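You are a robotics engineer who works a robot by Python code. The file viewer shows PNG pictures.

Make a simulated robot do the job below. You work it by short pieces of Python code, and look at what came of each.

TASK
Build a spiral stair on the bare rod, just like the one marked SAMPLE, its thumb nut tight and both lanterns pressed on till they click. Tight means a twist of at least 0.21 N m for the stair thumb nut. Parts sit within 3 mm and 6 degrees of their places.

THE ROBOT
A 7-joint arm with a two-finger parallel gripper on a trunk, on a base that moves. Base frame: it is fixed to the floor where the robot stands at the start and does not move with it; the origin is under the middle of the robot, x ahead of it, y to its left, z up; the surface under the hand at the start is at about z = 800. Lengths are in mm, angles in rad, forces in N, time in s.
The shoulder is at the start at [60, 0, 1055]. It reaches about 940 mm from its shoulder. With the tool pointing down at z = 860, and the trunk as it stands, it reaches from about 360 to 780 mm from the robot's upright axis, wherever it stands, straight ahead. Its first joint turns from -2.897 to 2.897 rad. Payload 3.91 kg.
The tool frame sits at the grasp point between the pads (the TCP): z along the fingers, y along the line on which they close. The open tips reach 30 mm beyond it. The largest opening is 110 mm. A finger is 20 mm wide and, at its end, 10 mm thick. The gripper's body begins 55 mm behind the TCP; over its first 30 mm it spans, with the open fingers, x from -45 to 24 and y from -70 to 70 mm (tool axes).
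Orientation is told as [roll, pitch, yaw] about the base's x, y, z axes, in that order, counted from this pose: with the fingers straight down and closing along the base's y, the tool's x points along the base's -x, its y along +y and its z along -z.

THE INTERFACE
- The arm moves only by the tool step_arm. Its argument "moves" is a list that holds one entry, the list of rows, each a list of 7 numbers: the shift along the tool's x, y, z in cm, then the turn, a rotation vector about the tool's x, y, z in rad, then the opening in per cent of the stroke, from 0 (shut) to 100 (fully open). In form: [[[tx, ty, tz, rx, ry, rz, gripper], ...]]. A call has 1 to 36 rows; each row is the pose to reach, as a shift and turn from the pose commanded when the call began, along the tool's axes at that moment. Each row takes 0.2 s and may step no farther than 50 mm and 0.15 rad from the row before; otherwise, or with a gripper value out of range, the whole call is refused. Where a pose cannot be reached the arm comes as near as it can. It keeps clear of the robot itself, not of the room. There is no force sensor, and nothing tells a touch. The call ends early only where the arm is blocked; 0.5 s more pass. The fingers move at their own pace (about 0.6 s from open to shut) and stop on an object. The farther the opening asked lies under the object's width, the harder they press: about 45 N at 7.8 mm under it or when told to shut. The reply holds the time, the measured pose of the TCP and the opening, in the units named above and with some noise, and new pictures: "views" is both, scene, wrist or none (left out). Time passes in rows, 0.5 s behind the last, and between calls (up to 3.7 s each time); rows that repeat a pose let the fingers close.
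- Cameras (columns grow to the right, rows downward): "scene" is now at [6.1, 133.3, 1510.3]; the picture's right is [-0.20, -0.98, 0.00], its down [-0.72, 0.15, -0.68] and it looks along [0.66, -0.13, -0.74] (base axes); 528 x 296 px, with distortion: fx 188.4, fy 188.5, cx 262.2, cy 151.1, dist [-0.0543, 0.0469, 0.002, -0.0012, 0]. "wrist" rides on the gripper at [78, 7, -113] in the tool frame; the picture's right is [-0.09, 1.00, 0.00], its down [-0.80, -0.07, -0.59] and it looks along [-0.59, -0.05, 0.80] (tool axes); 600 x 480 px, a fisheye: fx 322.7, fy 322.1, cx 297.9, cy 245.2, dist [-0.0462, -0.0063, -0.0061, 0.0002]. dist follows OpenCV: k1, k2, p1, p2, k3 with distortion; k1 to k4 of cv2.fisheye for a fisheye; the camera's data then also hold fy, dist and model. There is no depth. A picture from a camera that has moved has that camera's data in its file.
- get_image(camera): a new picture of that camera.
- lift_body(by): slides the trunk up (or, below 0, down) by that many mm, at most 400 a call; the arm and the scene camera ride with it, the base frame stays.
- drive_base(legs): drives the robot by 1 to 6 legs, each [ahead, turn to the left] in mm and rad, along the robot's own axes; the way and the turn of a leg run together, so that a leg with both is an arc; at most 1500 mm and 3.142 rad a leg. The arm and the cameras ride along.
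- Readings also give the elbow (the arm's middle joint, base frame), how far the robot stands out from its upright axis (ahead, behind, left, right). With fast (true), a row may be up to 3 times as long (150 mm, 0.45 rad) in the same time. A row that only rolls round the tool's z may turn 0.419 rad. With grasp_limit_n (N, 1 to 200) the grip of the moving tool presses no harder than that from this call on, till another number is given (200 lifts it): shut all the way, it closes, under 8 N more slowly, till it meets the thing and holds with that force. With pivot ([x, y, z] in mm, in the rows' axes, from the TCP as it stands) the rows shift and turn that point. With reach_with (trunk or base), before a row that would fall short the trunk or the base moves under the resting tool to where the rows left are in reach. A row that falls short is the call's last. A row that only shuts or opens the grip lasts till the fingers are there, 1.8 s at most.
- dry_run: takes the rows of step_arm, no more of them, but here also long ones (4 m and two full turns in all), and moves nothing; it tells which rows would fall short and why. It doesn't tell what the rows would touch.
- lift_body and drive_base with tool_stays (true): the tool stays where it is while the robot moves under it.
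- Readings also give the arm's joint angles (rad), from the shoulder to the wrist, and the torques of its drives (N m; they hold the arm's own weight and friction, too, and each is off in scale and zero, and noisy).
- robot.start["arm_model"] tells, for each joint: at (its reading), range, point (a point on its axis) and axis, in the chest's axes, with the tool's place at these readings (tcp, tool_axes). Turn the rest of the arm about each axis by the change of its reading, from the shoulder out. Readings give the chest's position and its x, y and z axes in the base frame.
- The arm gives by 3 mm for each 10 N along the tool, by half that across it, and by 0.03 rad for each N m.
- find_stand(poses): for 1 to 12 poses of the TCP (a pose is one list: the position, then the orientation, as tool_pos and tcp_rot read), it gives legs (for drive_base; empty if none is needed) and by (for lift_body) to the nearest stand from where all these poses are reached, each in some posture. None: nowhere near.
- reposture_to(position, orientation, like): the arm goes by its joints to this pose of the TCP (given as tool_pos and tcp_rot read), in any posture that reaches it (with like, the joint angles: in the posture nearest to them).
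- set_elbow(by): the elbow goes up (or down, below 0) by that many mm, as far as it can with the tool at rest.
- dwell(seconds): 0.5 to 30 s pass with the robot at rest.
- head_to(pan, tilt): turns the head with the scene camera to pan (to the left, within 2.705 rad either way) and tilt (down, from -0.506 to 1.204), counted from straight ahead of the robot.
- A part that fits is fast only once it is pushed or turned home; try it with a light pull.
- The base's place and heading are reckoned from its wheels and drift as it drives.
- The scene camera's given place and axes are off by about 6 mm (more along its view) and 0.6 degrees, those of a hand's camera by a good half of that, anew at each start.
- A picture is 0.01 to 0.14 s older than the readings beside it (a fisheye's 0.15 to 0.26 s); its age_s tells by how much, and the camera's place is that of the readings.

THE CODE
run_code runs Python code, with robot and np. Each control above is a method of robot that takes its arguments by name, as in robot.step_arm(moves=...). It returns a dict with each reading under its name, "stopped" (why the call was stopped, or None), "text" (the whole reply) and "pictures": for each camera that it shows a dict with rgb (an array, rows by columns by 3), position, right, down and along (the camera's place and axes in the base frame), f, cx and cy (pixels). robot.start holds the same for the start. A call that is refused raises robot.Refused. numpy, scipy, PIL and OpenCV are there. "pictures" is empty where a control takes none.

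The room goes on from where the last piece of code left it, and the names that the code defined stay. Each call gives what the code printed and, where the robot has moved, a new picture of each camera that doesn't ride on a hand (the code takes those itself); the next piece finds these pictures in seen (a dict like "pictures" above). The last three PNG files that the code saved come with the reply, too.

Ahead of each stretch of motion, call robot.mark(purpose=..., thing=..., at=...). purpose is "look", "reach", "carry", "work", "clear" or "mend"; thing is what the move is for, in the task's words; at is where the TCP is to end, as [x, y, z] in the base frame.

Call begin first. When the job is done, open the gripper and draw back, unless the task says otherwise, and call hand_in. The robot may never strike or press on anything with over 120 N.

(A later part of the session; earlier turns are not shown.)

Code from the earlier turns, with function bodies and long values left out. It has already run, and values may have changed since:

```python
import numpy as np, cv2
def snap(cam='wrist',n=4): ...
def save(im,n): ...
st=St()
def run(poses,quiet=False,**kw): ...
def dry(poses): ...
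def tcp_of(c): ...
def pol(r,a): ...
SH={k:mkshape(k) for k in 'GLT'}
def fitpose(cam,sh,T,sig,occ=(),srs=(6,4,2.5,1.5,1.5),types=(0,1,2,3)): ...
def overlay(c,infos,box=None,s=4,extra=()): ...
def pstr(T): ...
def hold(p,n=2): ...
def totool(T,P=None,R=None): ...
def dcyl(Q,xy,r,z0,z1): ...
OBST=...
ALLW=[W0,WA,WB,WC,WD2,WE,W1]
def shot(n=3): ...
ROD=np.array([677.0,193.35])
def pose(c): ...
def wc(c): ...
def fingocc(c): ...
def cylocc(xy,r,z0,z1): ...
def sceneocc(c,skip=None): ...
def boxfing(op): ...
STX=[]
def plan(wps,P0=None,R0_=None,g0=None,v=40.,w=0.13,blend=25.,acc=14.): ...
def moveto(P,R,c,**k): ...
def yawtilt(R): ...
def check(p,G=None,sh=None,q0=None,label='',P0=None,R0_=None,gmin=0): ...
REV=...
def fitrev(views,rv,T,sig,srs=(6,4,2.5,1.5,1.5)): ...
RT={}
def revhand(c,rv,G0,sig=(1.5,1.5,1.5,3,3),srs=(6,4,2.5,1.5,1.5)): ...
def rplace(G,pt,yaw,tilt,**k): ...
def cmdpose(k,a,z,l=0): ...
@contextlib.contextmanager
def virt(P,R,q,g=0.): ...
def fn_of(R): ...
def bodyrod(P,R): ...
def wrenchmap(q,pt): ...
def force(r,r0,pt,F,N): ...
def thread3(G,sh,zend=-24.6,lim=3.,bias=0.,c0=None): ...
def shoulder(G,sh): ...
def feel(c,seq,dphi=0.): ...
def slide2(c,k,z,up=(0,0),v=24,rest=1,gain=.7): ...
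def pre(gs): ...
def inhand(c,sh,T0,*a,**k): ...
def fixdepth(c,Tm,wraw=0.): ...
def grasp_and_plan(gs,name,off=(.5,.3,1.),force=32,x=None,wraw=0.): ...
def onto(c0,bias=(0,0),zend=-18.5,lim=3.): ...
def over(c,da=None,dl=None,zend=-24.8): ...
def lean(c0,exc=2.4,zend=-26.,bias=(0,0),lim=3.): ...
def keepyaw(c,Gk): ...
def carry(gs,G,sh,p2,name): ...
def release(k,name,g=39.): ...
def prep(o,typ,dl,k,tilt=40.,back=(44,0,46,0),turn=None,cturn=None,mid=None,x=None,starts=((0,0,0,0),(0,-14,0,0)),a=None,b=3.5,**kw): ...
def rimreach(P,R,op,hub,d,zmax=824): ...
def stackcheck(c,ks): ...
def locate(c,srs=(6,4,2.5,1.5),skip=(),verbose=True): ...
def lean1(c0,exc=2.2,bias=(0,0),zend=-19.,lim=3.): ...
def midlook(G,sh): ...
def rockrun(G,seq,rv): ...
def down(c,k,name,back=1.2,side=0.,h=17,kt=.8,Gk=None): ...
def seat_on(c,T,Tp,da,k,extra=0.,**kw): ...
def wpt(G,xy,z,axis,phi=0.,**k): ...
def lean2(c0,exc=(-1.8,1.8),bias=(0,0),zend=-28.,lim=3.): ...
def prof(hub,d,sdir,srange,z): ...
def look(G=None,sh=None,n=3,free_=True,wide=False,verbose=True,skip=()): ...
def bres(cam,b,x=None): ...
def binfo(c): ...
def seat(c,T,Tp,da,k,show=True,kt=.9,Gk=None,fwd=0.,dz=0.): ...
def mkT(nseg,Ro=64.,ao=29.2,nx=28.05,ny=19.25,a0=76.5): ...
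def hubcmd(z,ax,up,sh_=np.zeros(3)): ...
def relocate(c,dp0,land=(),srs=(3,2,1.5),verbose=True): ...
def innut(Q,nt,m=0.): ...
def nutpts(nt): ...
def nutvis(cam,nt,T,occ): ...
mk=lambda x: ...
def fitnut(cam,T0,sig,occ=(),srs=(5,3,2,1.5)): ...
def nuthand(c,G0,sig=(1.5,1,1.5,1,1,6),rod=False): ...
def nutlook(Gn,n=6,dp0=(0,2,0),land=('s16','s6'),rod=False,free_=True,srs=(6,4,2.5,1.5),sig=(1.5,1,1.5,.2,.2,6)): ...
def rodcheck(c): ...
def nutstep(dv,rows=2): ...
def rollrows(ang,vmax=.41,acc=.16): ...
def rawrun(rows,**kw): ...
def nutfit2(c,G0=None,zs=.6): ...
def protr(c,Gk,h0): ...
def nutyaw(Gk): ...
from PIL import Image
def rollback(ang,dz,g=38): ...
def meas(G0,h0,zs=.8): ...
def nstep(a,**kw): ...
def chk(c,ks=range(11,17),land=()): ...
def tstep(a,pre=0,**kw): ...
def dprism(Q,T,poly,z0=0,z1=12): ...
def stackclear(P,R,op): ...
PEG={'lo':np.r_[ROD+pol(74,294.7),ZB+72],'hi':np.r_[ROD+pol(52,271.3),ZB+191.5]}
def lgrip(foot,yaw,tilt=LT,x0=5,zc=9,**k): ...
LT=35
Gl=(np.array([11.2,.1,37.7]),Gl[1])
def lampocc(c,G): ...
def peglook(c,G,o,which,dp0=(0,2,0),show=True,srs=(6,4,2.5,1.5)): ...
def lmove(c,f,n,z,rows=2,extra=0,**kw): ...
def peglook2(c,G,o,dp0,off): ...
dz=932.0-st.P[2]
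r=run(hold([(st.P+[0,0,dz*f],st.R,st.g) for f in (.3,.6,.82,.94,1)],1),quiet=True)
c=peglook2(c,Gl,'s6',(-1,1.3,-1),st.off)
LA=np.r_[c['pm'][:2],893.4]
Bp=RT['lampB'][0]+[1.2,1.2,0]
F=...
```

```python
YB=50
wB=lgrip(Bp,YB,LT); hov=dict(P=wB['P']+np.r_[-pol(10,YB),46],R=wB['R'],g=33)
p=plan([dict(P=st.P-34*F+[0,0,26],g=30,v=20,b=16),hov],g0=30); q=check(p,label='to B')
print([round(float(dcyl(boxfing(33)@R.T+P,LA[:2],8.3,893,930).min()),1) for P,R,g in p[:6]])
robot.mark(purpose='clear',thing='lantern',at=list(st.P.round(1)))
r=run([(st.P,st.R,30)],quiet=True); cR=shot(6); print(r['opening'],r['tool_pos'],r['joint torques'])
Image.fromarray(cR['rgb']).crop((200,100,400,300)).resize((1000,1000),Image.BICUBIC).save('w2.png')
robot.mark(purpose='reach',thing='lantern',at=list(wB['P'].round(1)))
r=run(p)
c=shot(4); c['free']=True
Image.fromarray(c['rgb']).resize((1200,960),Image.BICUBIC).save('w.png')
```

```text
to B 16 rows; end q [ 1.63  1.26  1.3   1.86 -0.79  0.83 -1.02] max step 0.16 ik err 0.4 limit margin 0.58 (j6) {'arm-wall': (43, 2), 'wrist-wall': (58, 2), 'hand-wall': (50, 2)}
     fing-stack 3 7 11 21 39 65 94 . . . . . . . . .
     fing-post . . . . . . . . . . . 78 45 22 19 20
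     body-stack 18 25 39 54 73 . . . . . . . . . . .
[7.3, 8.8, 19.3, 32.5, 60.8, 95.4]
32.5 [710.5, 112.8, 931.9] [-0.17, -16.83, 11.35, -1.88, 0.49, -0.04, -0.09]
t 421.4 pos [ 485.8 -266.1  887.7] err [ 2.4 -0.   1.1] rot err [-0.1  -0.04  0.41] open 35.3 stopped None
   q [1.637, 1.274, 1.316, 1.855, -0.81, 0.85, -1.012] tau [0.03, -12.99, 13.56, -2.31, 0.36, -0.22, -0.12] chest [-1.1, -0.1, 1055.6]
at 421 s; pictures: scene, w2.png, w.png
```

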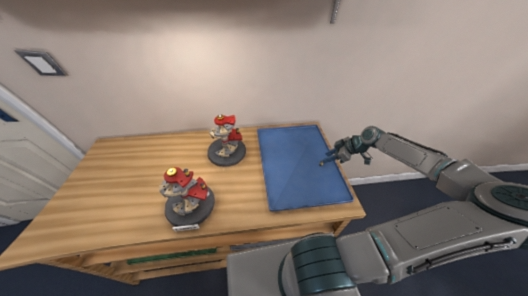

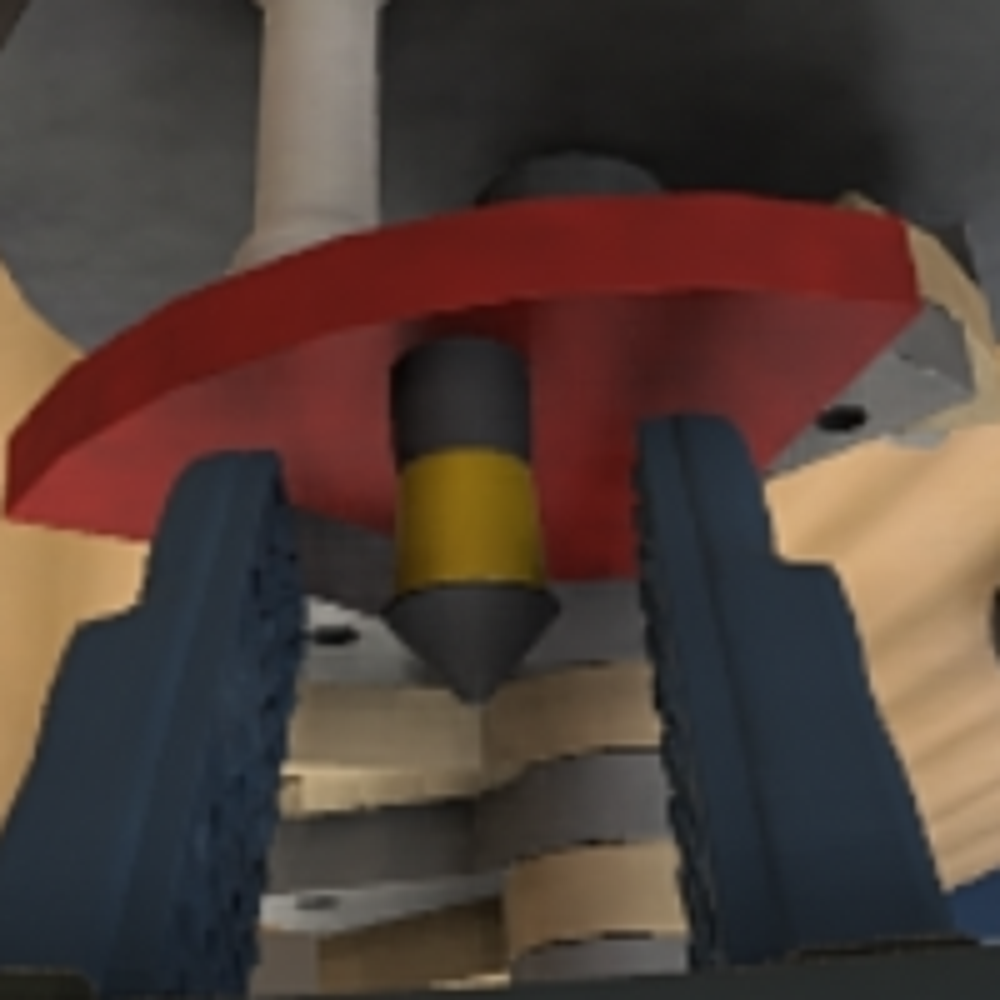

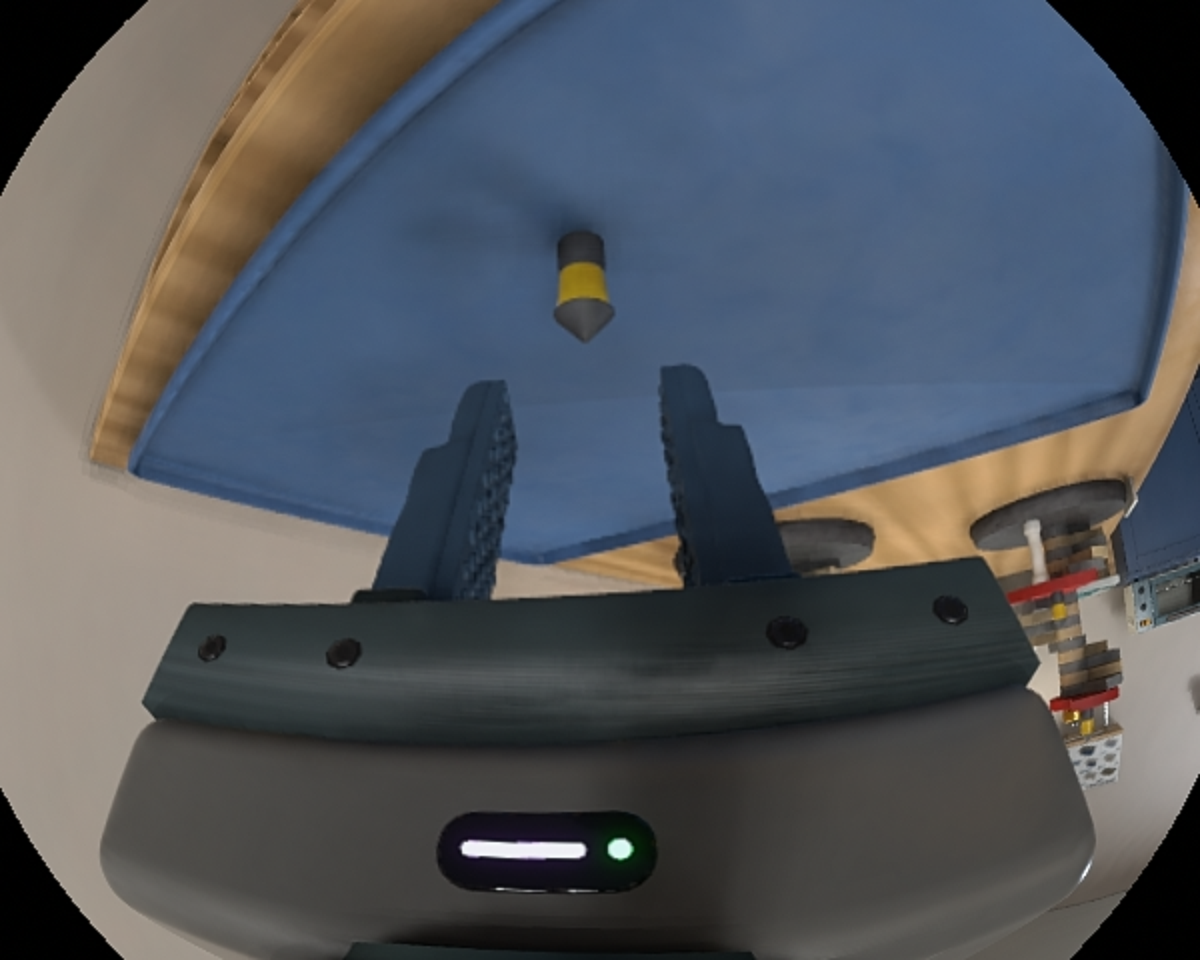

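```python
c=shot(4); c['free']=True; c['dp']=np.zeros(6); cam=wc(c); P,R=pose(c); print(P.round(2),(P-st.P).round(2))
TB,ii=fitrev([(cam,[])],REV['lamp'],(np.r_[Bp[:2],804.3],np.eye(3)),(4,4,.7,.2,.2))
print(TB[0].round(2),(TB[0]-RT['lampB'][0]).round(2),ii[0]['n'],ii[0]['inl'],ii[0]['sd'].round(2))
assert ii[0]['inl']>.85 and np.linalg.norm(TB[0]-Bp)<7
w=lgrip(TB[0],YB,LT,zc=9.7); w=moveto(w['P'],w['R'],c,g=30,v=22); w['R']=st.R
p=plan([w]); check(p,label='down')
robot.mark(purpose='reach',thing='lantern',at=list(w['P'].round(1)))
r=run(p)
```

```text
[ 484.46 -265.94  887.25] [1.09 0.15 0.66]
[ 499.14 -247.76  803.46] [ 2.12  1.82 -0.69] 196 0.95 [0.33 0.35 0.39 0.17 0.17]
down 4 rows; end q [ 1.59  1.33  1.23  1.85 -0.87  0.77 -1.  ] max step 0.03 ik err 0.0 limit margin 0.71 (j4) {}
     fing-post 17 9 8 8
     fing-tray 27 10 -7 -11
t 422.7 pos [ 491.4 -259.   839.3] err [ 1.8 -1.  -0.6] rot err [ 0.08 -0.01 -0.01] open 33.5 stopped None
   q [1.595, 1.328, 1.239, 1.852, -0.869, 0.773, -1.004] tau [0.29, -12.78, 13.05, -1.7, 0.25, -0.44, -0.06] chest [0.6, -0.8, 1052.8]
at 423 s; pictures: scene
```

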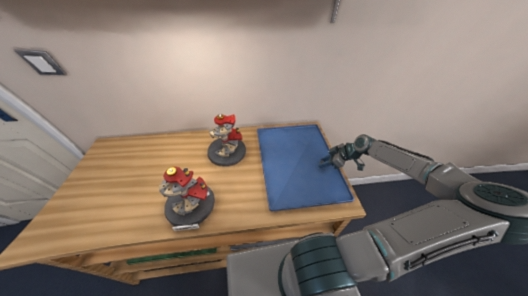

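```python
c=shot(4); c['free']=True; c['dp']=np.zeros(6)
G0=totool(TB,*pose(c)); Gk,i=revhand(c,REV['lamp'],G0,sig=(1.5,1.5,1.,.3,.3)); print('expected',G0[0].round(2),'fit',Gk[0].round(2),i['inl'],i['n'],i['sd'].round(2))
save(overlay(c,[i],s=8),'w.png')
```

```text
expected [ 9.55 -0.1  37.93] fit [ 9.48  0.1  37.09] 0.94 200 [0.3  0.31 0.23 0.23 0.22]
at 423 s; pictures: w.png
```

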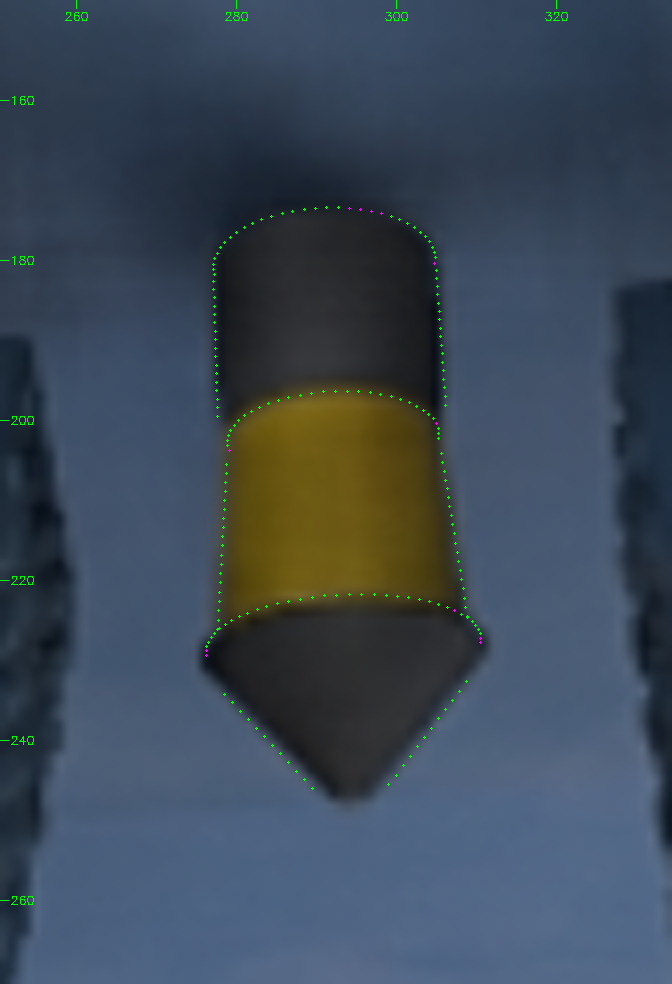

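```python
r=run([(st.P,st.R,20),(st.P,st.R,15),(st.P,st.R,0)],grasp_limit_n=30)
```

```text
t 424.7 pos [ 489.9 -259.4  839.5] err [ 0.3 -1.4 -0.4] rot err [-0.05  0.1   0.05] open 14.9 stopped None
   q [1.595, 1.328, 1.239, 1.854, -0.869, 0.773, -1.002] tau [-0.19, -12.52, 12.84, -1.75, 0.26, -0.31, -0.08] chest [0.6, -0.7, 1052.8]
at 425 s; pictures: scene
```

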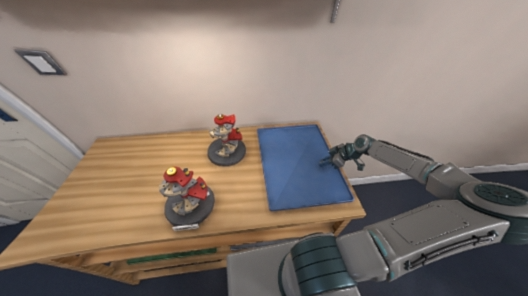

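```python
c=shot(4); c['free']=False; c['dp']=np.zeros(6)
G0=(np.r_[Gk[0][0],.2,Gk[0][2]],Gk[1]); Gl,i=revhand(c,REV['lamp'],G0,sig=(.7,1,.5,2,1.)); print('fit',Gl[0].round(2),i['x'].round(2),i['inl'],i['n'],i['sd'].round(2))
save(overlay(c,[i],s=6),'w.png')
OBST['post']=[]
wp=rplace(Gl,PEG['hi']+[0,0,19]-[-1.5,1,0]+np.r_[-pol(1,YB),0],YB,LT); print(wp['P'].round(1),np.round(yawtilt(wp['R']),1))
p=plan([dict(P=st.P+[2,4,30],v=25,b=20),dict(P=wp['P']+np.r_[-pol(65,65),10],R=wp['R'],b=35),dict(wp,v=25)]); q=check(p,label='carry',gmin=16)
print([(round(float(np.linalg.norm((P+R@Gl[0])[:2]-ROD))),round(float((P+R@Gl[0])[2]))) for P,R,g in p]); dry(p)
```

```text
fit [ 8.68 -0.02 37.82] [ 0.86  0.68 -0.15 -0.46  0.5 ] 0.96 200 [0.27 0.27 0.23 0.42 0.38]
[ 668.1  128.8 1067.7] [50.  35.7]
carry 17 rows; end q [ 0.71  0.87  1.3   1.61 -0.72  0.73 -0.24] max step 0.08 ik err 0.2 limit margin 0.61 (j4) {}
     fing-stack . . . . . . . . . . . 70 49 37 23 19 18
     fing-tray -11 -2 16 33 53 72 91 . . . . . . . . . .
[(474, 810), (470, 829), (450, 846), (417, 865), (384, 884), (351, 904), (318, 923), (285, 943), (251, 962), (218, 981), (185, 1001), (152, 1020), (122, 1035), (100, 1038), (77, 1036), (60, 1033), (54, 1032)]
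every row is in reach
at 425 s; pictures: scene, w.png
```

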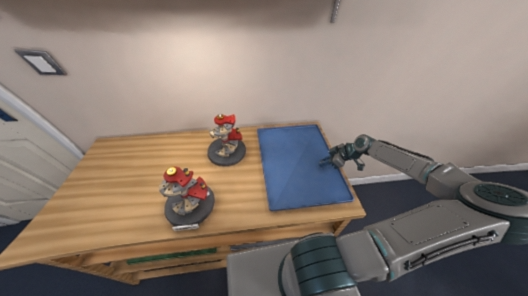

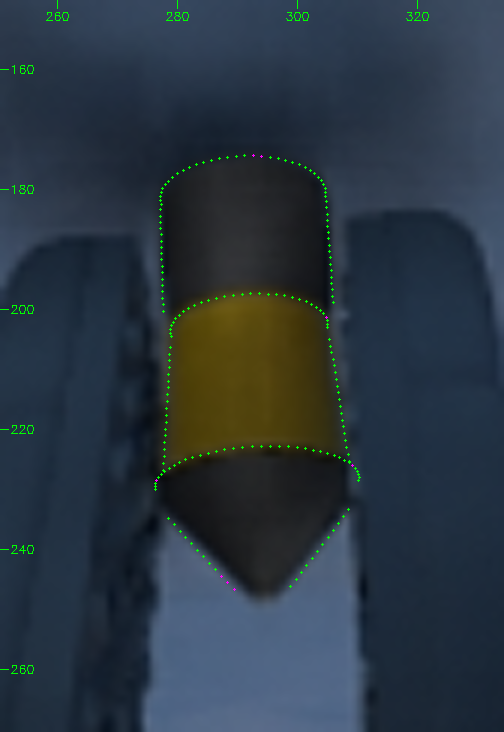

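```python
robot.mark(purpose='carry',thing='lantern',at=list((wp['P']-[0,0,19]).round(1)))
r=run(p); st.r0=r
# calibration from the picture of the released lower lantern
cR['free']=True; cR['held']=None; relocate(cR,(-1,1,-1),(),srs=(4,2.5,1.5)); cam=wc(cR)
Tl,il=fitpose(cam,SH['L'],st.Tl,[1,1,1,1.,1.,1.],sceneocc(cR,'s6')+[cylocc(LA[:2],9,893,931)],srs=(4,3,2,1.5)); pm=Tl[0]+Tl[1]@np.r_[SH['L']['lamp'],12]+st.off
Ta,ia=fitrev([(cam,[fingocc(cR)])],REV['lamp'],(pm,Tl[1]),(2,2,2,3,3)); F,N=fn_of(cR['cmd'][1]); print(pstr(Tl),'free lamp - peg FNZ',(np.array([F,N,[0,0,1]])@(Ta[0]-pm)).round(2),'up',np.rad2deg(Ta[1][:2,2]).round(1),ia[0]['inl'])
Ta,ia=fitrev([(cam,[fingocc(cR)])],REV['lamp'],(pm,Tl[1]),(.05,.05,2,.1,.1)); print('if centred: z',(Ta[0]-pm).round(2),ia[0]['inl'])
```

```text
t 428.6 pos [ 668.2  130.3 1067.8] err [0.1 1.5 0.1] rot err [-0.21  0.05 -0.06] open 14.9 stopped None
   q [0.707, 0.876, 1.295, 1.604, -0.726, 0.73, -0.236] tau [0.0, -12.39, 11.41, -4.65, 0.14, -0.79, -0.12] chest [0.0, -0.2, 1056.0]
t 417.8 dp [-0.77  1.87 -0.49 -0.09  0.07  0.16] sd [0.2  0.17 0.21] plate:109/0.15 splate:112/0.13 table:190/0.16  
P [676.31 192.92 880.37] axis 300.13 up [-0.54  0.84] free lamp - peg FNZ [ 0.82 -0.01 -0.77] up [-0.7  0.8] 0.92
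if centred: z [-0.04 -0.01 -0.36] 0.9
at 429 s; pictures: scene
```

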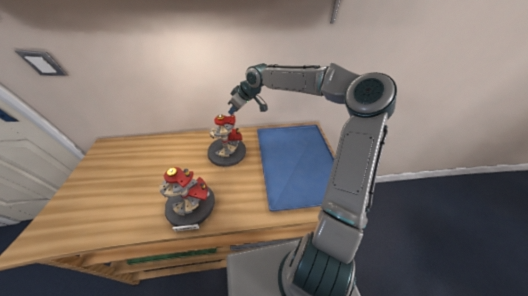

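```python
c=shot(6); c['free']=True
Image.fromarray(c['rgb']).resize((1200,960),Image.BICUBIC).save('w3.png')
c=peglook(c,Gl,'s16','hi',dp0=(-1.5,1,0))
```

```text
t 428.6 dp [ 0.51  1.85 -0.52 -0.06 -0.    0.14] sd [0.47 0.36 0.38] plate:47/0.16 splate:54/0.15 table:158/0.20 table:66/0.08  
lamp in hand [ 8.55 -0.02 38.12] [-0.  -0.1] 0.94 | true-cmd [ 0.82  2.33 -0.34]
s16 P [ 675.6   193.5  1000.91] axis 260.26 up [-0.77  0.52] 213 0.95 [0.17 0.11 0.12]
peg model [ 676.59  141.63 1013.4 ] peg fit [ 677.49  141.96 1013.41] 0.87 30 | foot-peg FNZ (model) [ 2.2  -0.97 17.92] (fit) [ 1.36 -0.5  17.91] lamp up FN [0.2 0.2]
at 429 s; pictures: w3.png, w.png, w2.png
```

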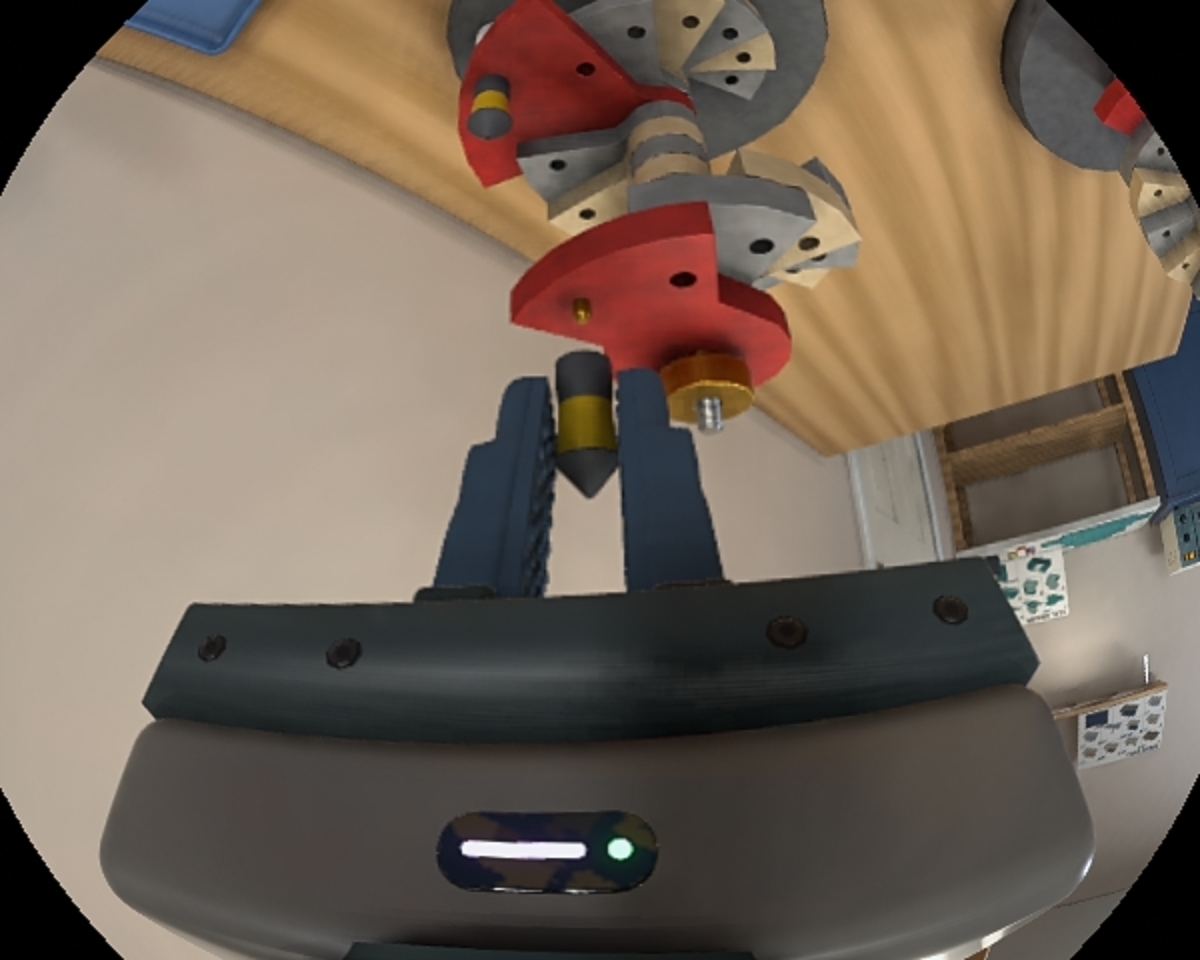

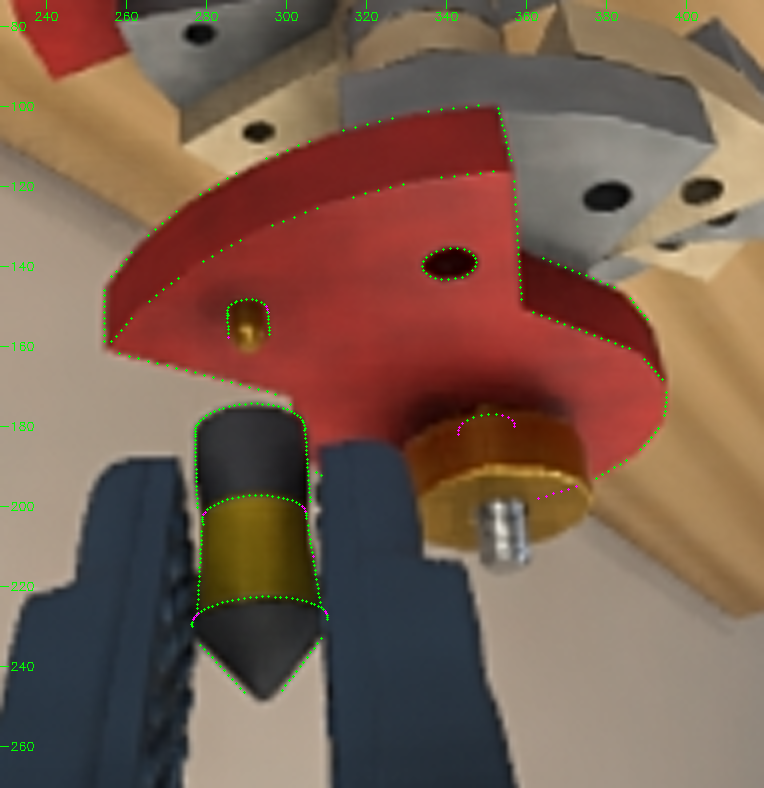

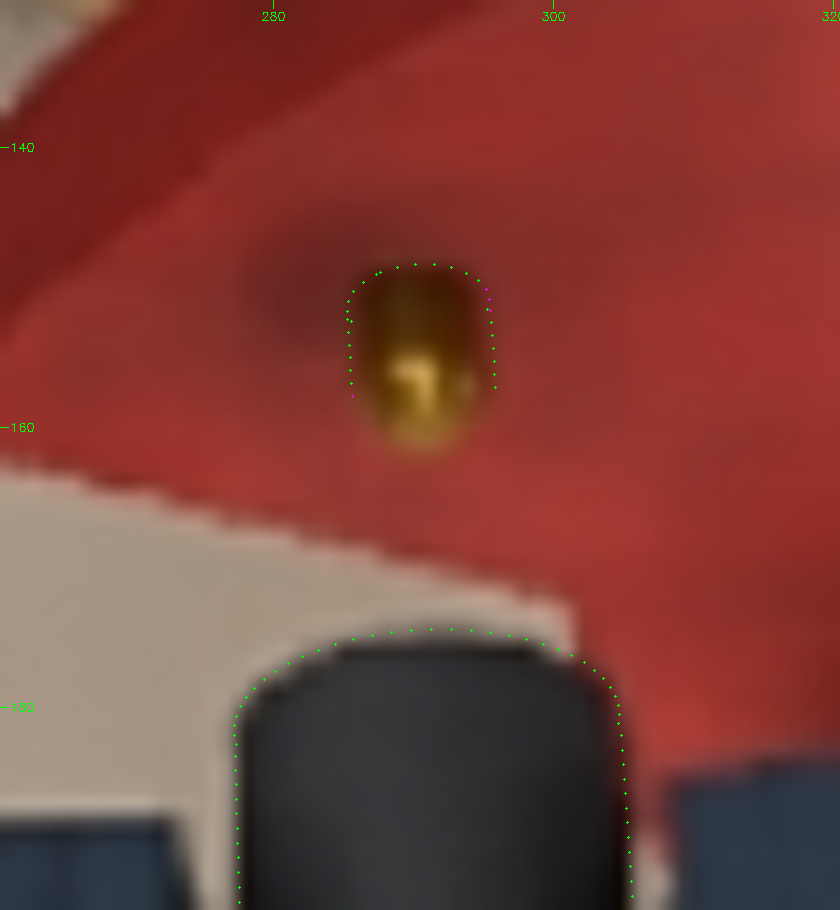

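```python
st.Tl=c['Tl']; st.off=c['peg'][0]-c['pm']; st.off[2]=0
r=lmove(c,.2,.5,-10.5,rows=3,extra=1); st.r0=r
c=shot(6); c['free']=True; c=peglook2(c,Gl,'s16',(.5,1.8,-.5),st.off); print(r['tool_pos'],pose(c)[0].round(2))
```

```text
t 429.7 lamp in hand [ 8.53 -0.06 38.35] tilt [-0.4  0.1 -0. ] 0.93 | true-cmd [0.43 1.4  0.08] op 14.9
   s16 P [ 675.77  193.31 1001.07] axis 260.16 up [-0.78  0.59] 0.95 | foot-peg FNZ [ 0.86 -0.15  7.45] lamp up [0.6 0.3] force [0. 0. 0.] [-0.34, -12.33, 10.77, -5.06, 0.07, -0.71, -0.03]
[669.0, 129.5, 1055.6] [ 668.26  130.7  1057.24]
at 430 s; pictures: scene, w.png
```

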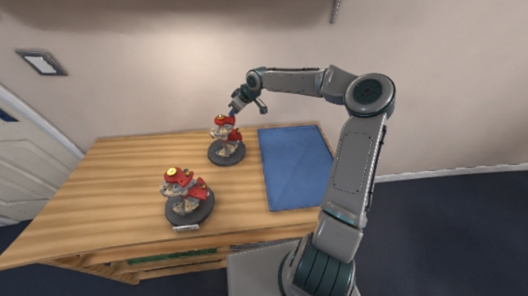

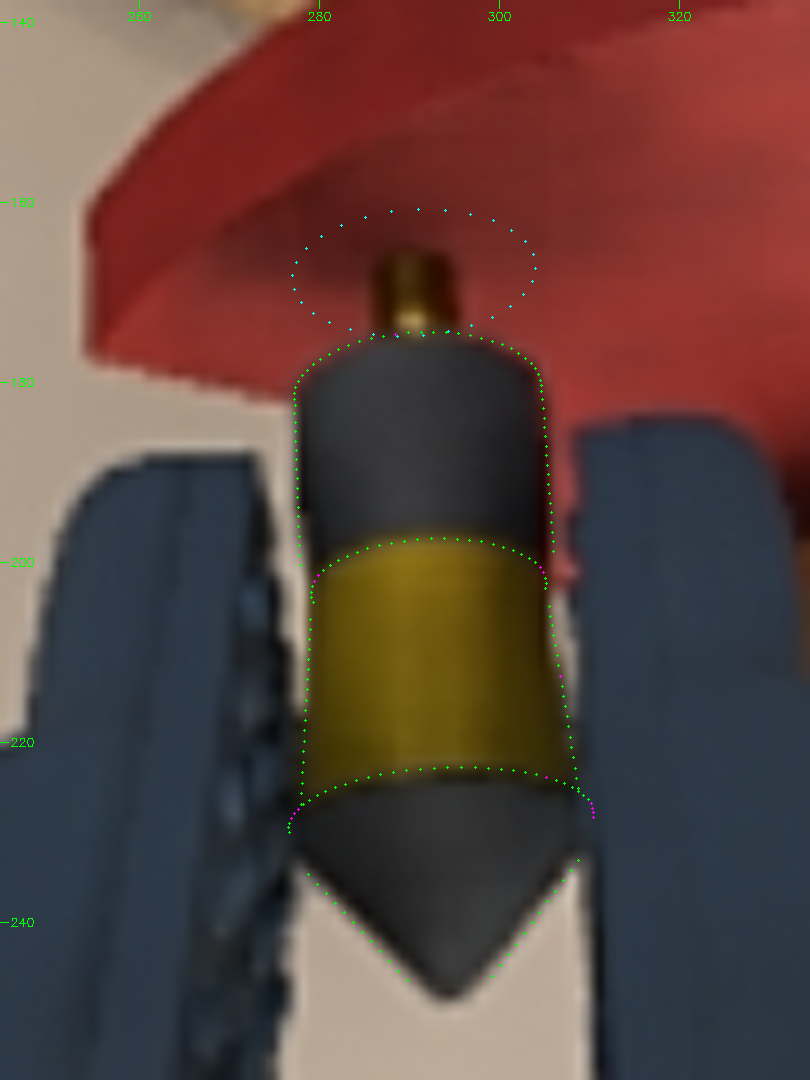

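```python
r=lmove(c,.8,.1,-6.4,rows=3,extra=1,grasp_limit_n=200)
c=shot(6); c['free']=False; c=peglook2(c,Gl,'s16',(.5,1.5,.5),st.off); print(r['tool_pos'],pose(c)[0].round(2),tcp_of(c)[0].round(2),st.P.round(2))
```

```text
t 430.6 lamp in hand [ 8.48 -0.06 38.36] tilt [-0.3  0.  -0. ] 0.94 | true-cmd [0.53 1.79 1.32] op 14.9
   s16 P [ 675.79  193.39 1001.11] axis 260.23 up [-0.66  0.49] 0.94 | foot-peg FNZ [2.07 0.08 2.41] lamp up [0.3 0.4] force [ 3.  -1.6  0.5] [0.24, -11.61, 10.6, -3.88, 0.18, 0.03, -0.13]
[668.4, 131.0, 1050.7] [ 668.8   131.78 1052.08] [ 668.5   129.51 1051.04] [ 668.27  129.98 1050.76]
at 431 s; pictures: scene, w.png
```

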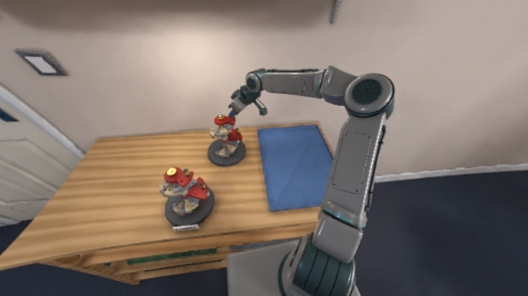

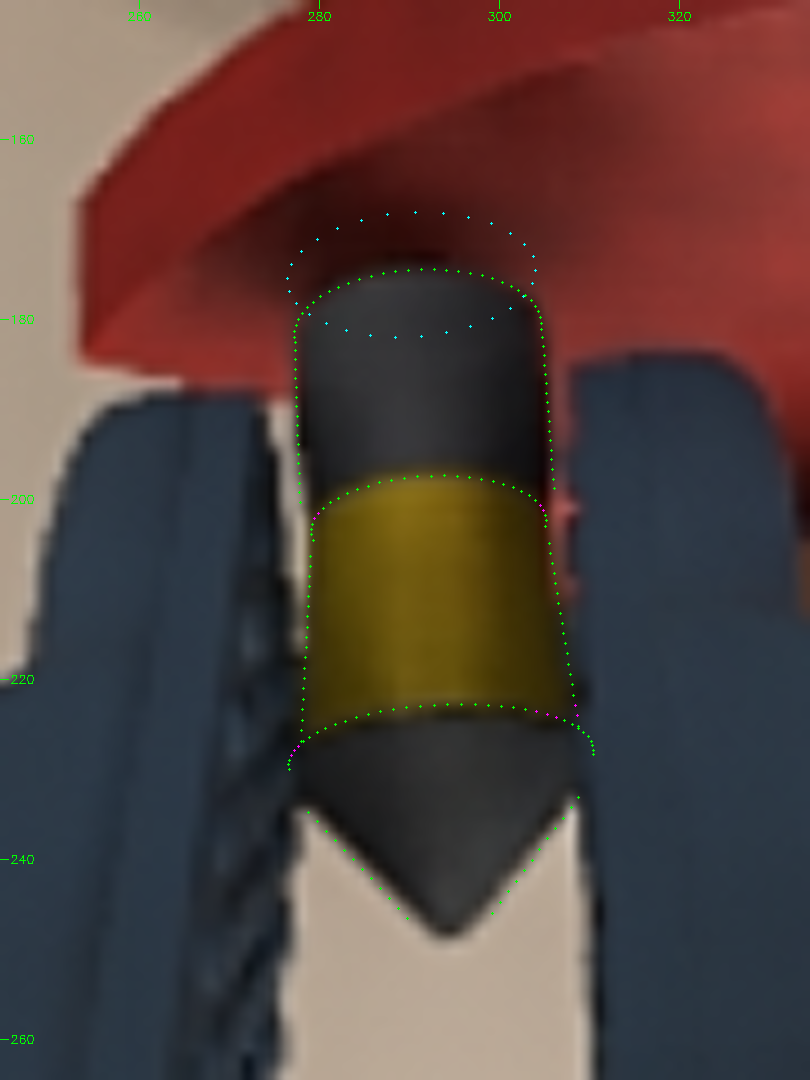

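```python
robot.mark(purpose='work',thing='lantern',at=list((st.P-[0,0,2.5]).round(1)))
r=lmove(c,0,0,-4.0,rows=2,extra=1)
c=shot(6); c['free']=False; c=peglook2(c,Gl,'s16',(.5,1.5,1.5),st.off); print(r['tool_pos'],pose(c)[0].round(2),tcp_of(c)[0].round(2),st.P.round(2))
```

```text
t 431.5 lamp in hand [ 8.45 -0.05 38.43] tilt [-0.3  0.1  0. ] 0.94 | true-cmd [1.   1.85 1.22] op 14.9
   s16 P [ 675.92  193.39 1001.08] axis 260.15 up [-0.78  0.43] 0.97 | foot-peg FNZ [ 2.5  -0.3  -1.64] lamp up [0.3 0.5] force [ 3.5 -2.   2.6] [-0.12, -11.25, 9.42, -3.25, 0.24, 0.71, 0.0]
[669.2, 129.4, 1049.1] [ 669.28  131.83 1047.98] [ 669.31  130.07 1048.69] [ 668.27  129.98 1046.76]
at 431 s; pictures: scene, w.png
```

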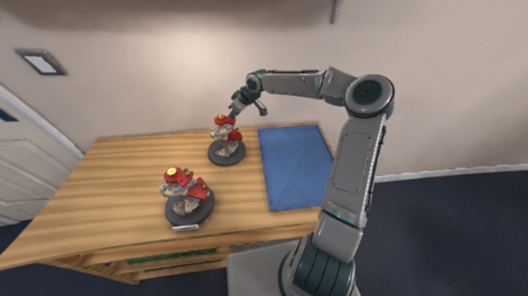

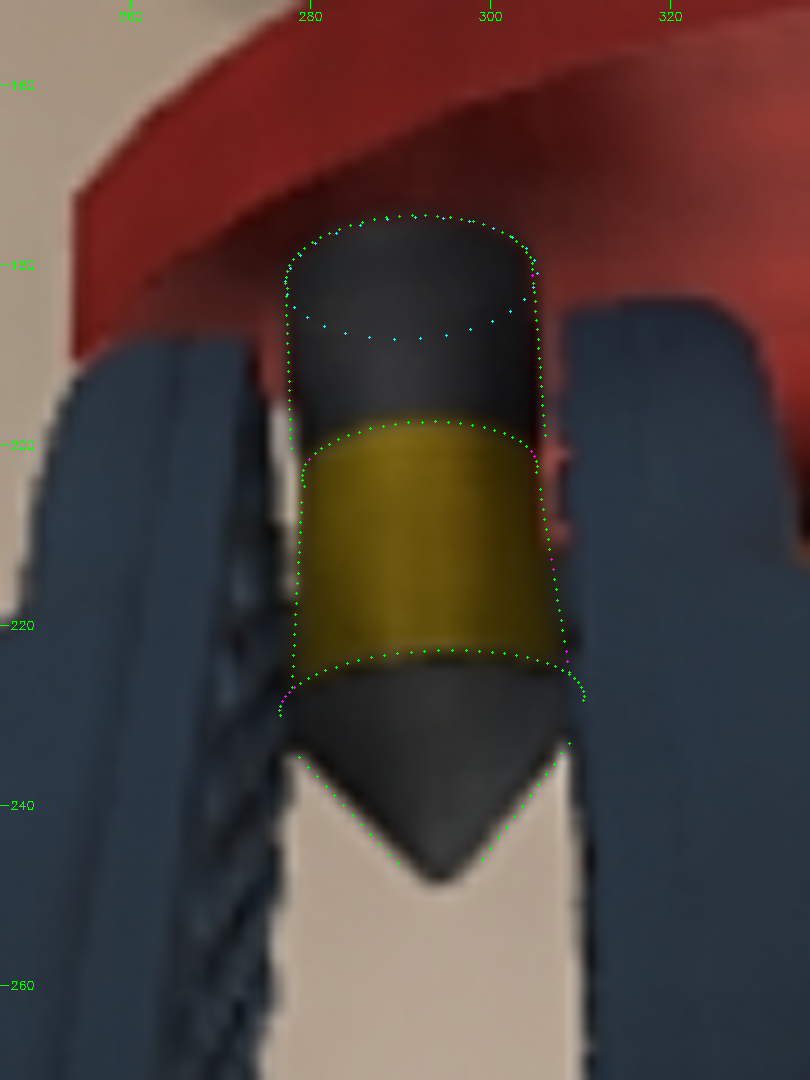

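```python
r=lmove(c,.3,-.2,-8.5,rows=3,extra=1)
c=shot(6); c['free']=False; c=peglook2(c,Gl,'s16',(.8,1.8,3),st.off); print(r['tool_pos'],pose(c)[0].round(2),tcp_of(c)[0].round(2),st.P.round(2))
```

```text
t 432.3 lamp in hand [ 8.56 -0.08 38.31] tilt [-0.5  0.  -0. ] 0.95 | true-cmd [0.32 1.91 8.96] op 14.9
   s16 P [ 675.82  193.78 1000.77] axis 260.07 up [-0.78  0.13] 0.98 | foot-peg FNZ [ 2.39 -0.34 -1.66] lamp up [-0.1  0.7] force [ 3.5 -0.5 17.7] [-0.19, -7.27, 1.71, 0.49, 0.08, 2.91, -0.15]
[668.8, 129.2, 1048.6] [ 668.93  131.99 1047.22] [ 669.32  130.58 1047.16] [ 668.62  130.09 1038.26]
at 432 s; pictures: scene, w.png
```

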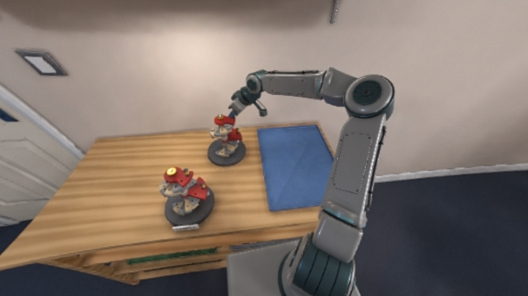

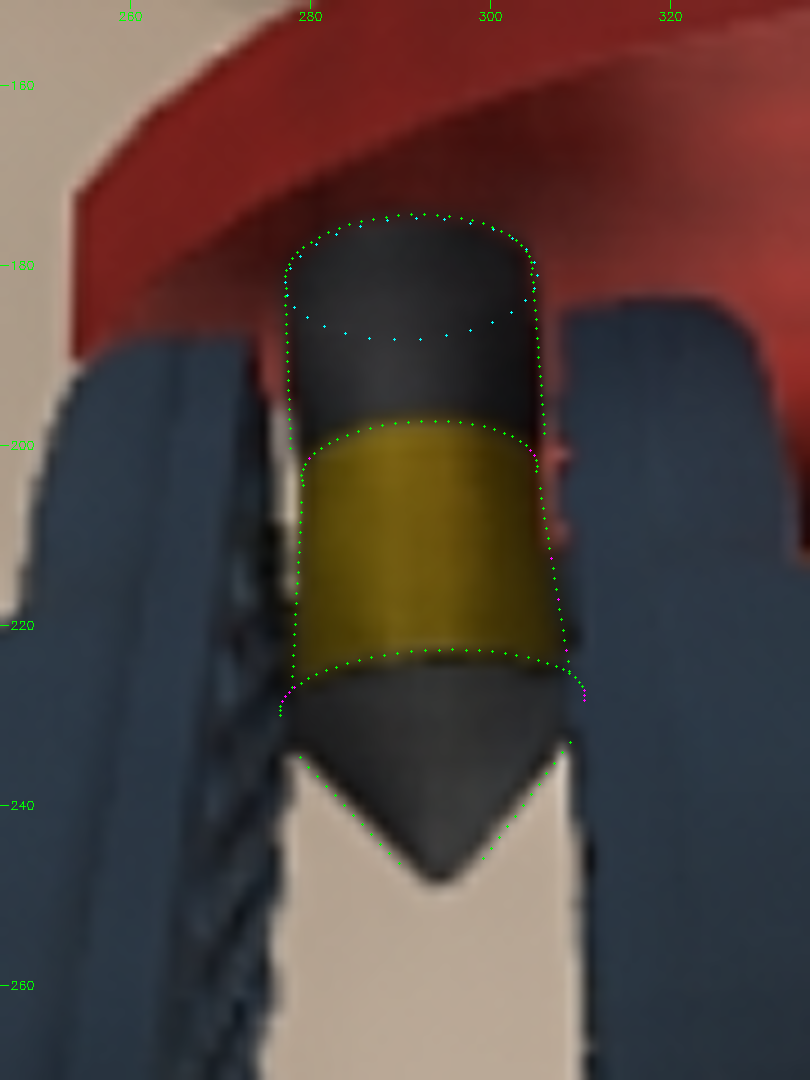

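```python
z0=st.P[2]; zs=[z0-3,z0-5.2,z0-5.2,z0-1,z0+4,z0+8.2,1048.8,1049.9,1049.9]
r=run([(np.r_[st.P[:2]+np.array([.3,.4])*min(1,k/5),z],st.R,st.g) for k,z in enumerate(zs)],quiet=True)
```

```text
at 434 s; pictures: scene
```

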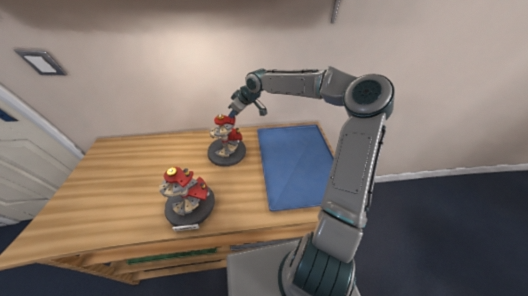

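```python
c=shot(6); c['free']=False; c=peglook2(c,Gl,'s16',(.5,1.6,-1),st.off); print(r['tool_pos'],pose(c)[0].round(2),tcp_of(c)[0].round(2),st.P.round(2))
```

```text
t 434.2 lamp in hand [ 8.7  -0.   38.25] tilt [-0.8  0.7  0. ] 0.94 | true-cmd [ 0.61  1.64 -1.97] op 14.9
   s16 P [ 676.09  193.49 1001.03] axis 259.93 up [-0.68  0.38] 0.97 | foot-peg FNZ [ 2.37 -0.31 -1.64] lamp up [1.3 0.3] force [ 1.5 -2.7 -4.9] [-0.96, -13.74, 13.46, -5.19, 0.34, -0.93, -0.03]
[669.3, 129.8, 1049.1] [ 669.53  132.12 1047.93] [ 668.8   129.57 1048.54] [ 668.92  130.49 1049.9 ]
at 434 s; pictures: w.png
```

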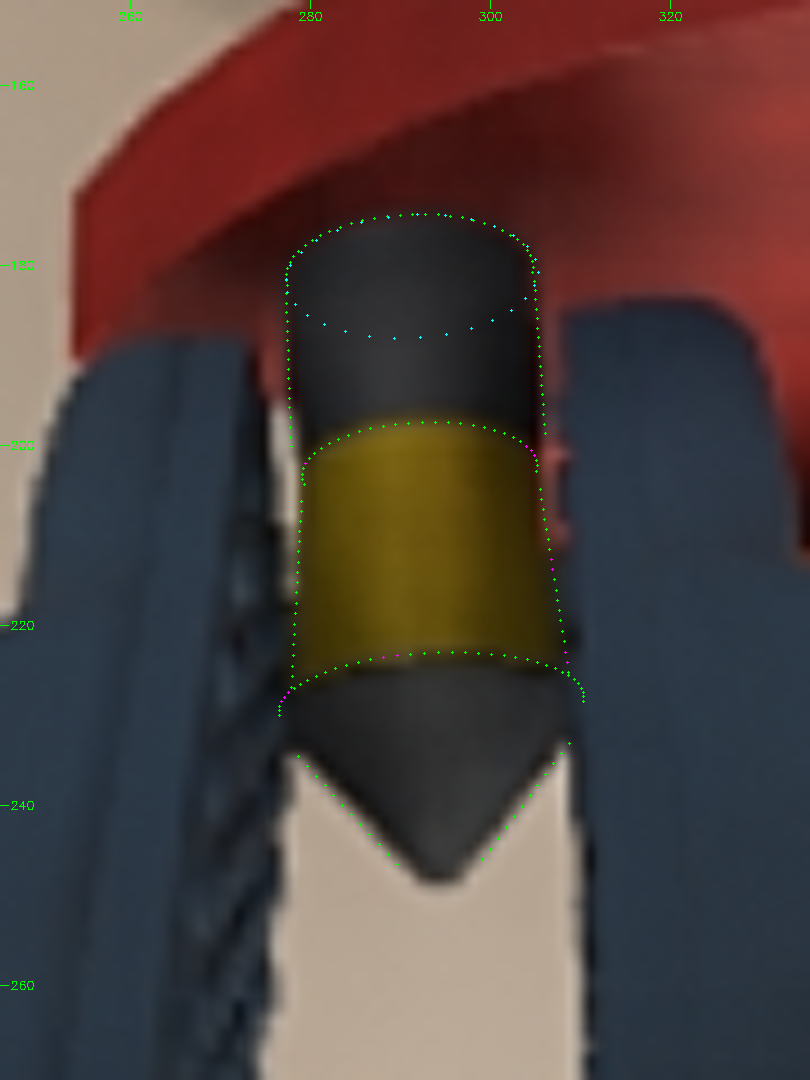

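```python
LB=np.r_[c['pm'][:2],1013.4]; F,N=fn_of(st.R)
end=st.P-135*F+[0,0,55]
p=plan([dict(P=st.P-30*F+[0,0,30],g=32,v=20,b=16),dict(P=end,g=100)],g0=30); q=check(p,label='clear')
print([round(float(dcyl(boxfing(g*1.1)@R.T+P,LB[:2],8.3,1013,1050).min()),1) for P,R,g in p],[round(float(dcyl(boxfing(g*1.1)@R.T+P,ROD,15,1013,1037).min()),1) for P,R,g in p])
robot.mark(purpose='clear',thing='lantern',at=list(end.round(1)))
r=run([(st.P,st.R,30)],quiet=True); cR2=shot(6); print(r['opening'],r['tool_pos'],r['joint torques'])
Image.fromarray(cR2['rgb']).crop((200,100,420,300)).resize((1100,1000),Image.BICUBIC).save('w2.png')
r=run(p)
```

```text
clear 8 rows; end q [ 1.17  0.83  1.57  1.85 -0.64  0.79 -0.36] max step 0.11 ik err 0.2 limit margin 0.71 (j4) {}
     fing-stack 1 7 18 33 55 83 . .
[7.7, 8.7, 19.2, 41.4, 76.6, 107.3, 125.7, 131.9] [17.6, 30.6, 47.5, 69.6, 103.2, 132.6, 150.6, 156.6]
32.8 [668.8, 130.2, 1048.5] [-0.33, -11.98, 10.7, -4.88, 0.04, -0.72, -0.04]
t 437.2 pos [ 581.5   27.7 1104.6] err [-0.8  0.7 -0.3] rot err [ 0.1  -0.21 -0.17] open 109.8 stopped None
   q [1.173, 0.822, 1.571, 1.859, -0.628, 0.775, -0.368] tau [0.34, -8.77, 10.95, -5.15, 0.19, -0.57, -0.11] chest [-0.2, 0.6, 1055.7]
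at 437 s; pictures: scene, w2.png
```

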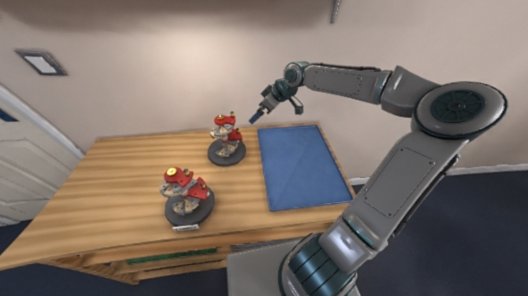

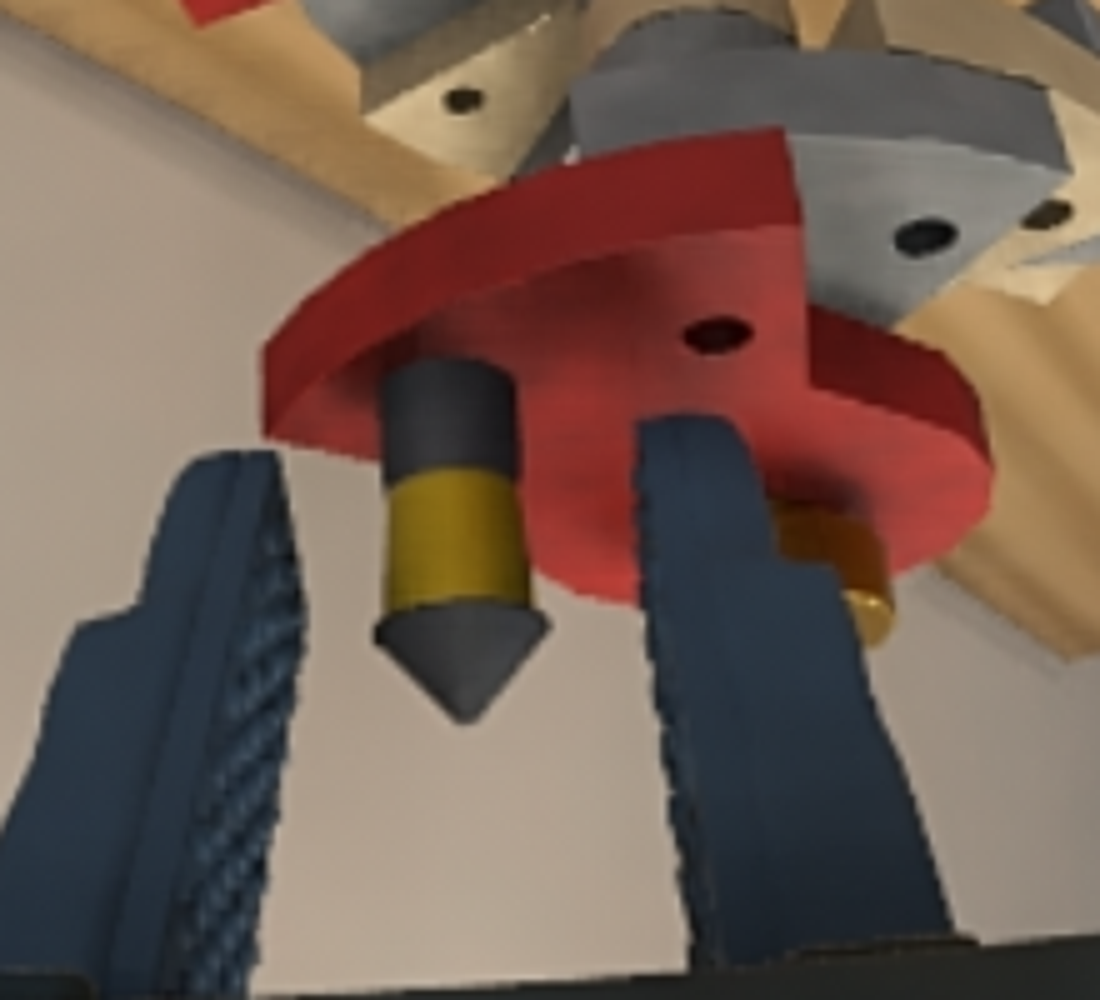

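```python
cF=shot(8); cF['free']=True
Image.fromarray(cF['rgb']).rotate(180).resize((1500,1200),Image.BICUBIC).save('w.png')
cs_=snap('scene',8); Image.fromarray(cs_['rgb']).crop((140,95,290,240)).resize((1200,1160),Image.BICUBIC).save('w2.png')
```

```text
at 437 s; pictures: w.png, w2.png
```

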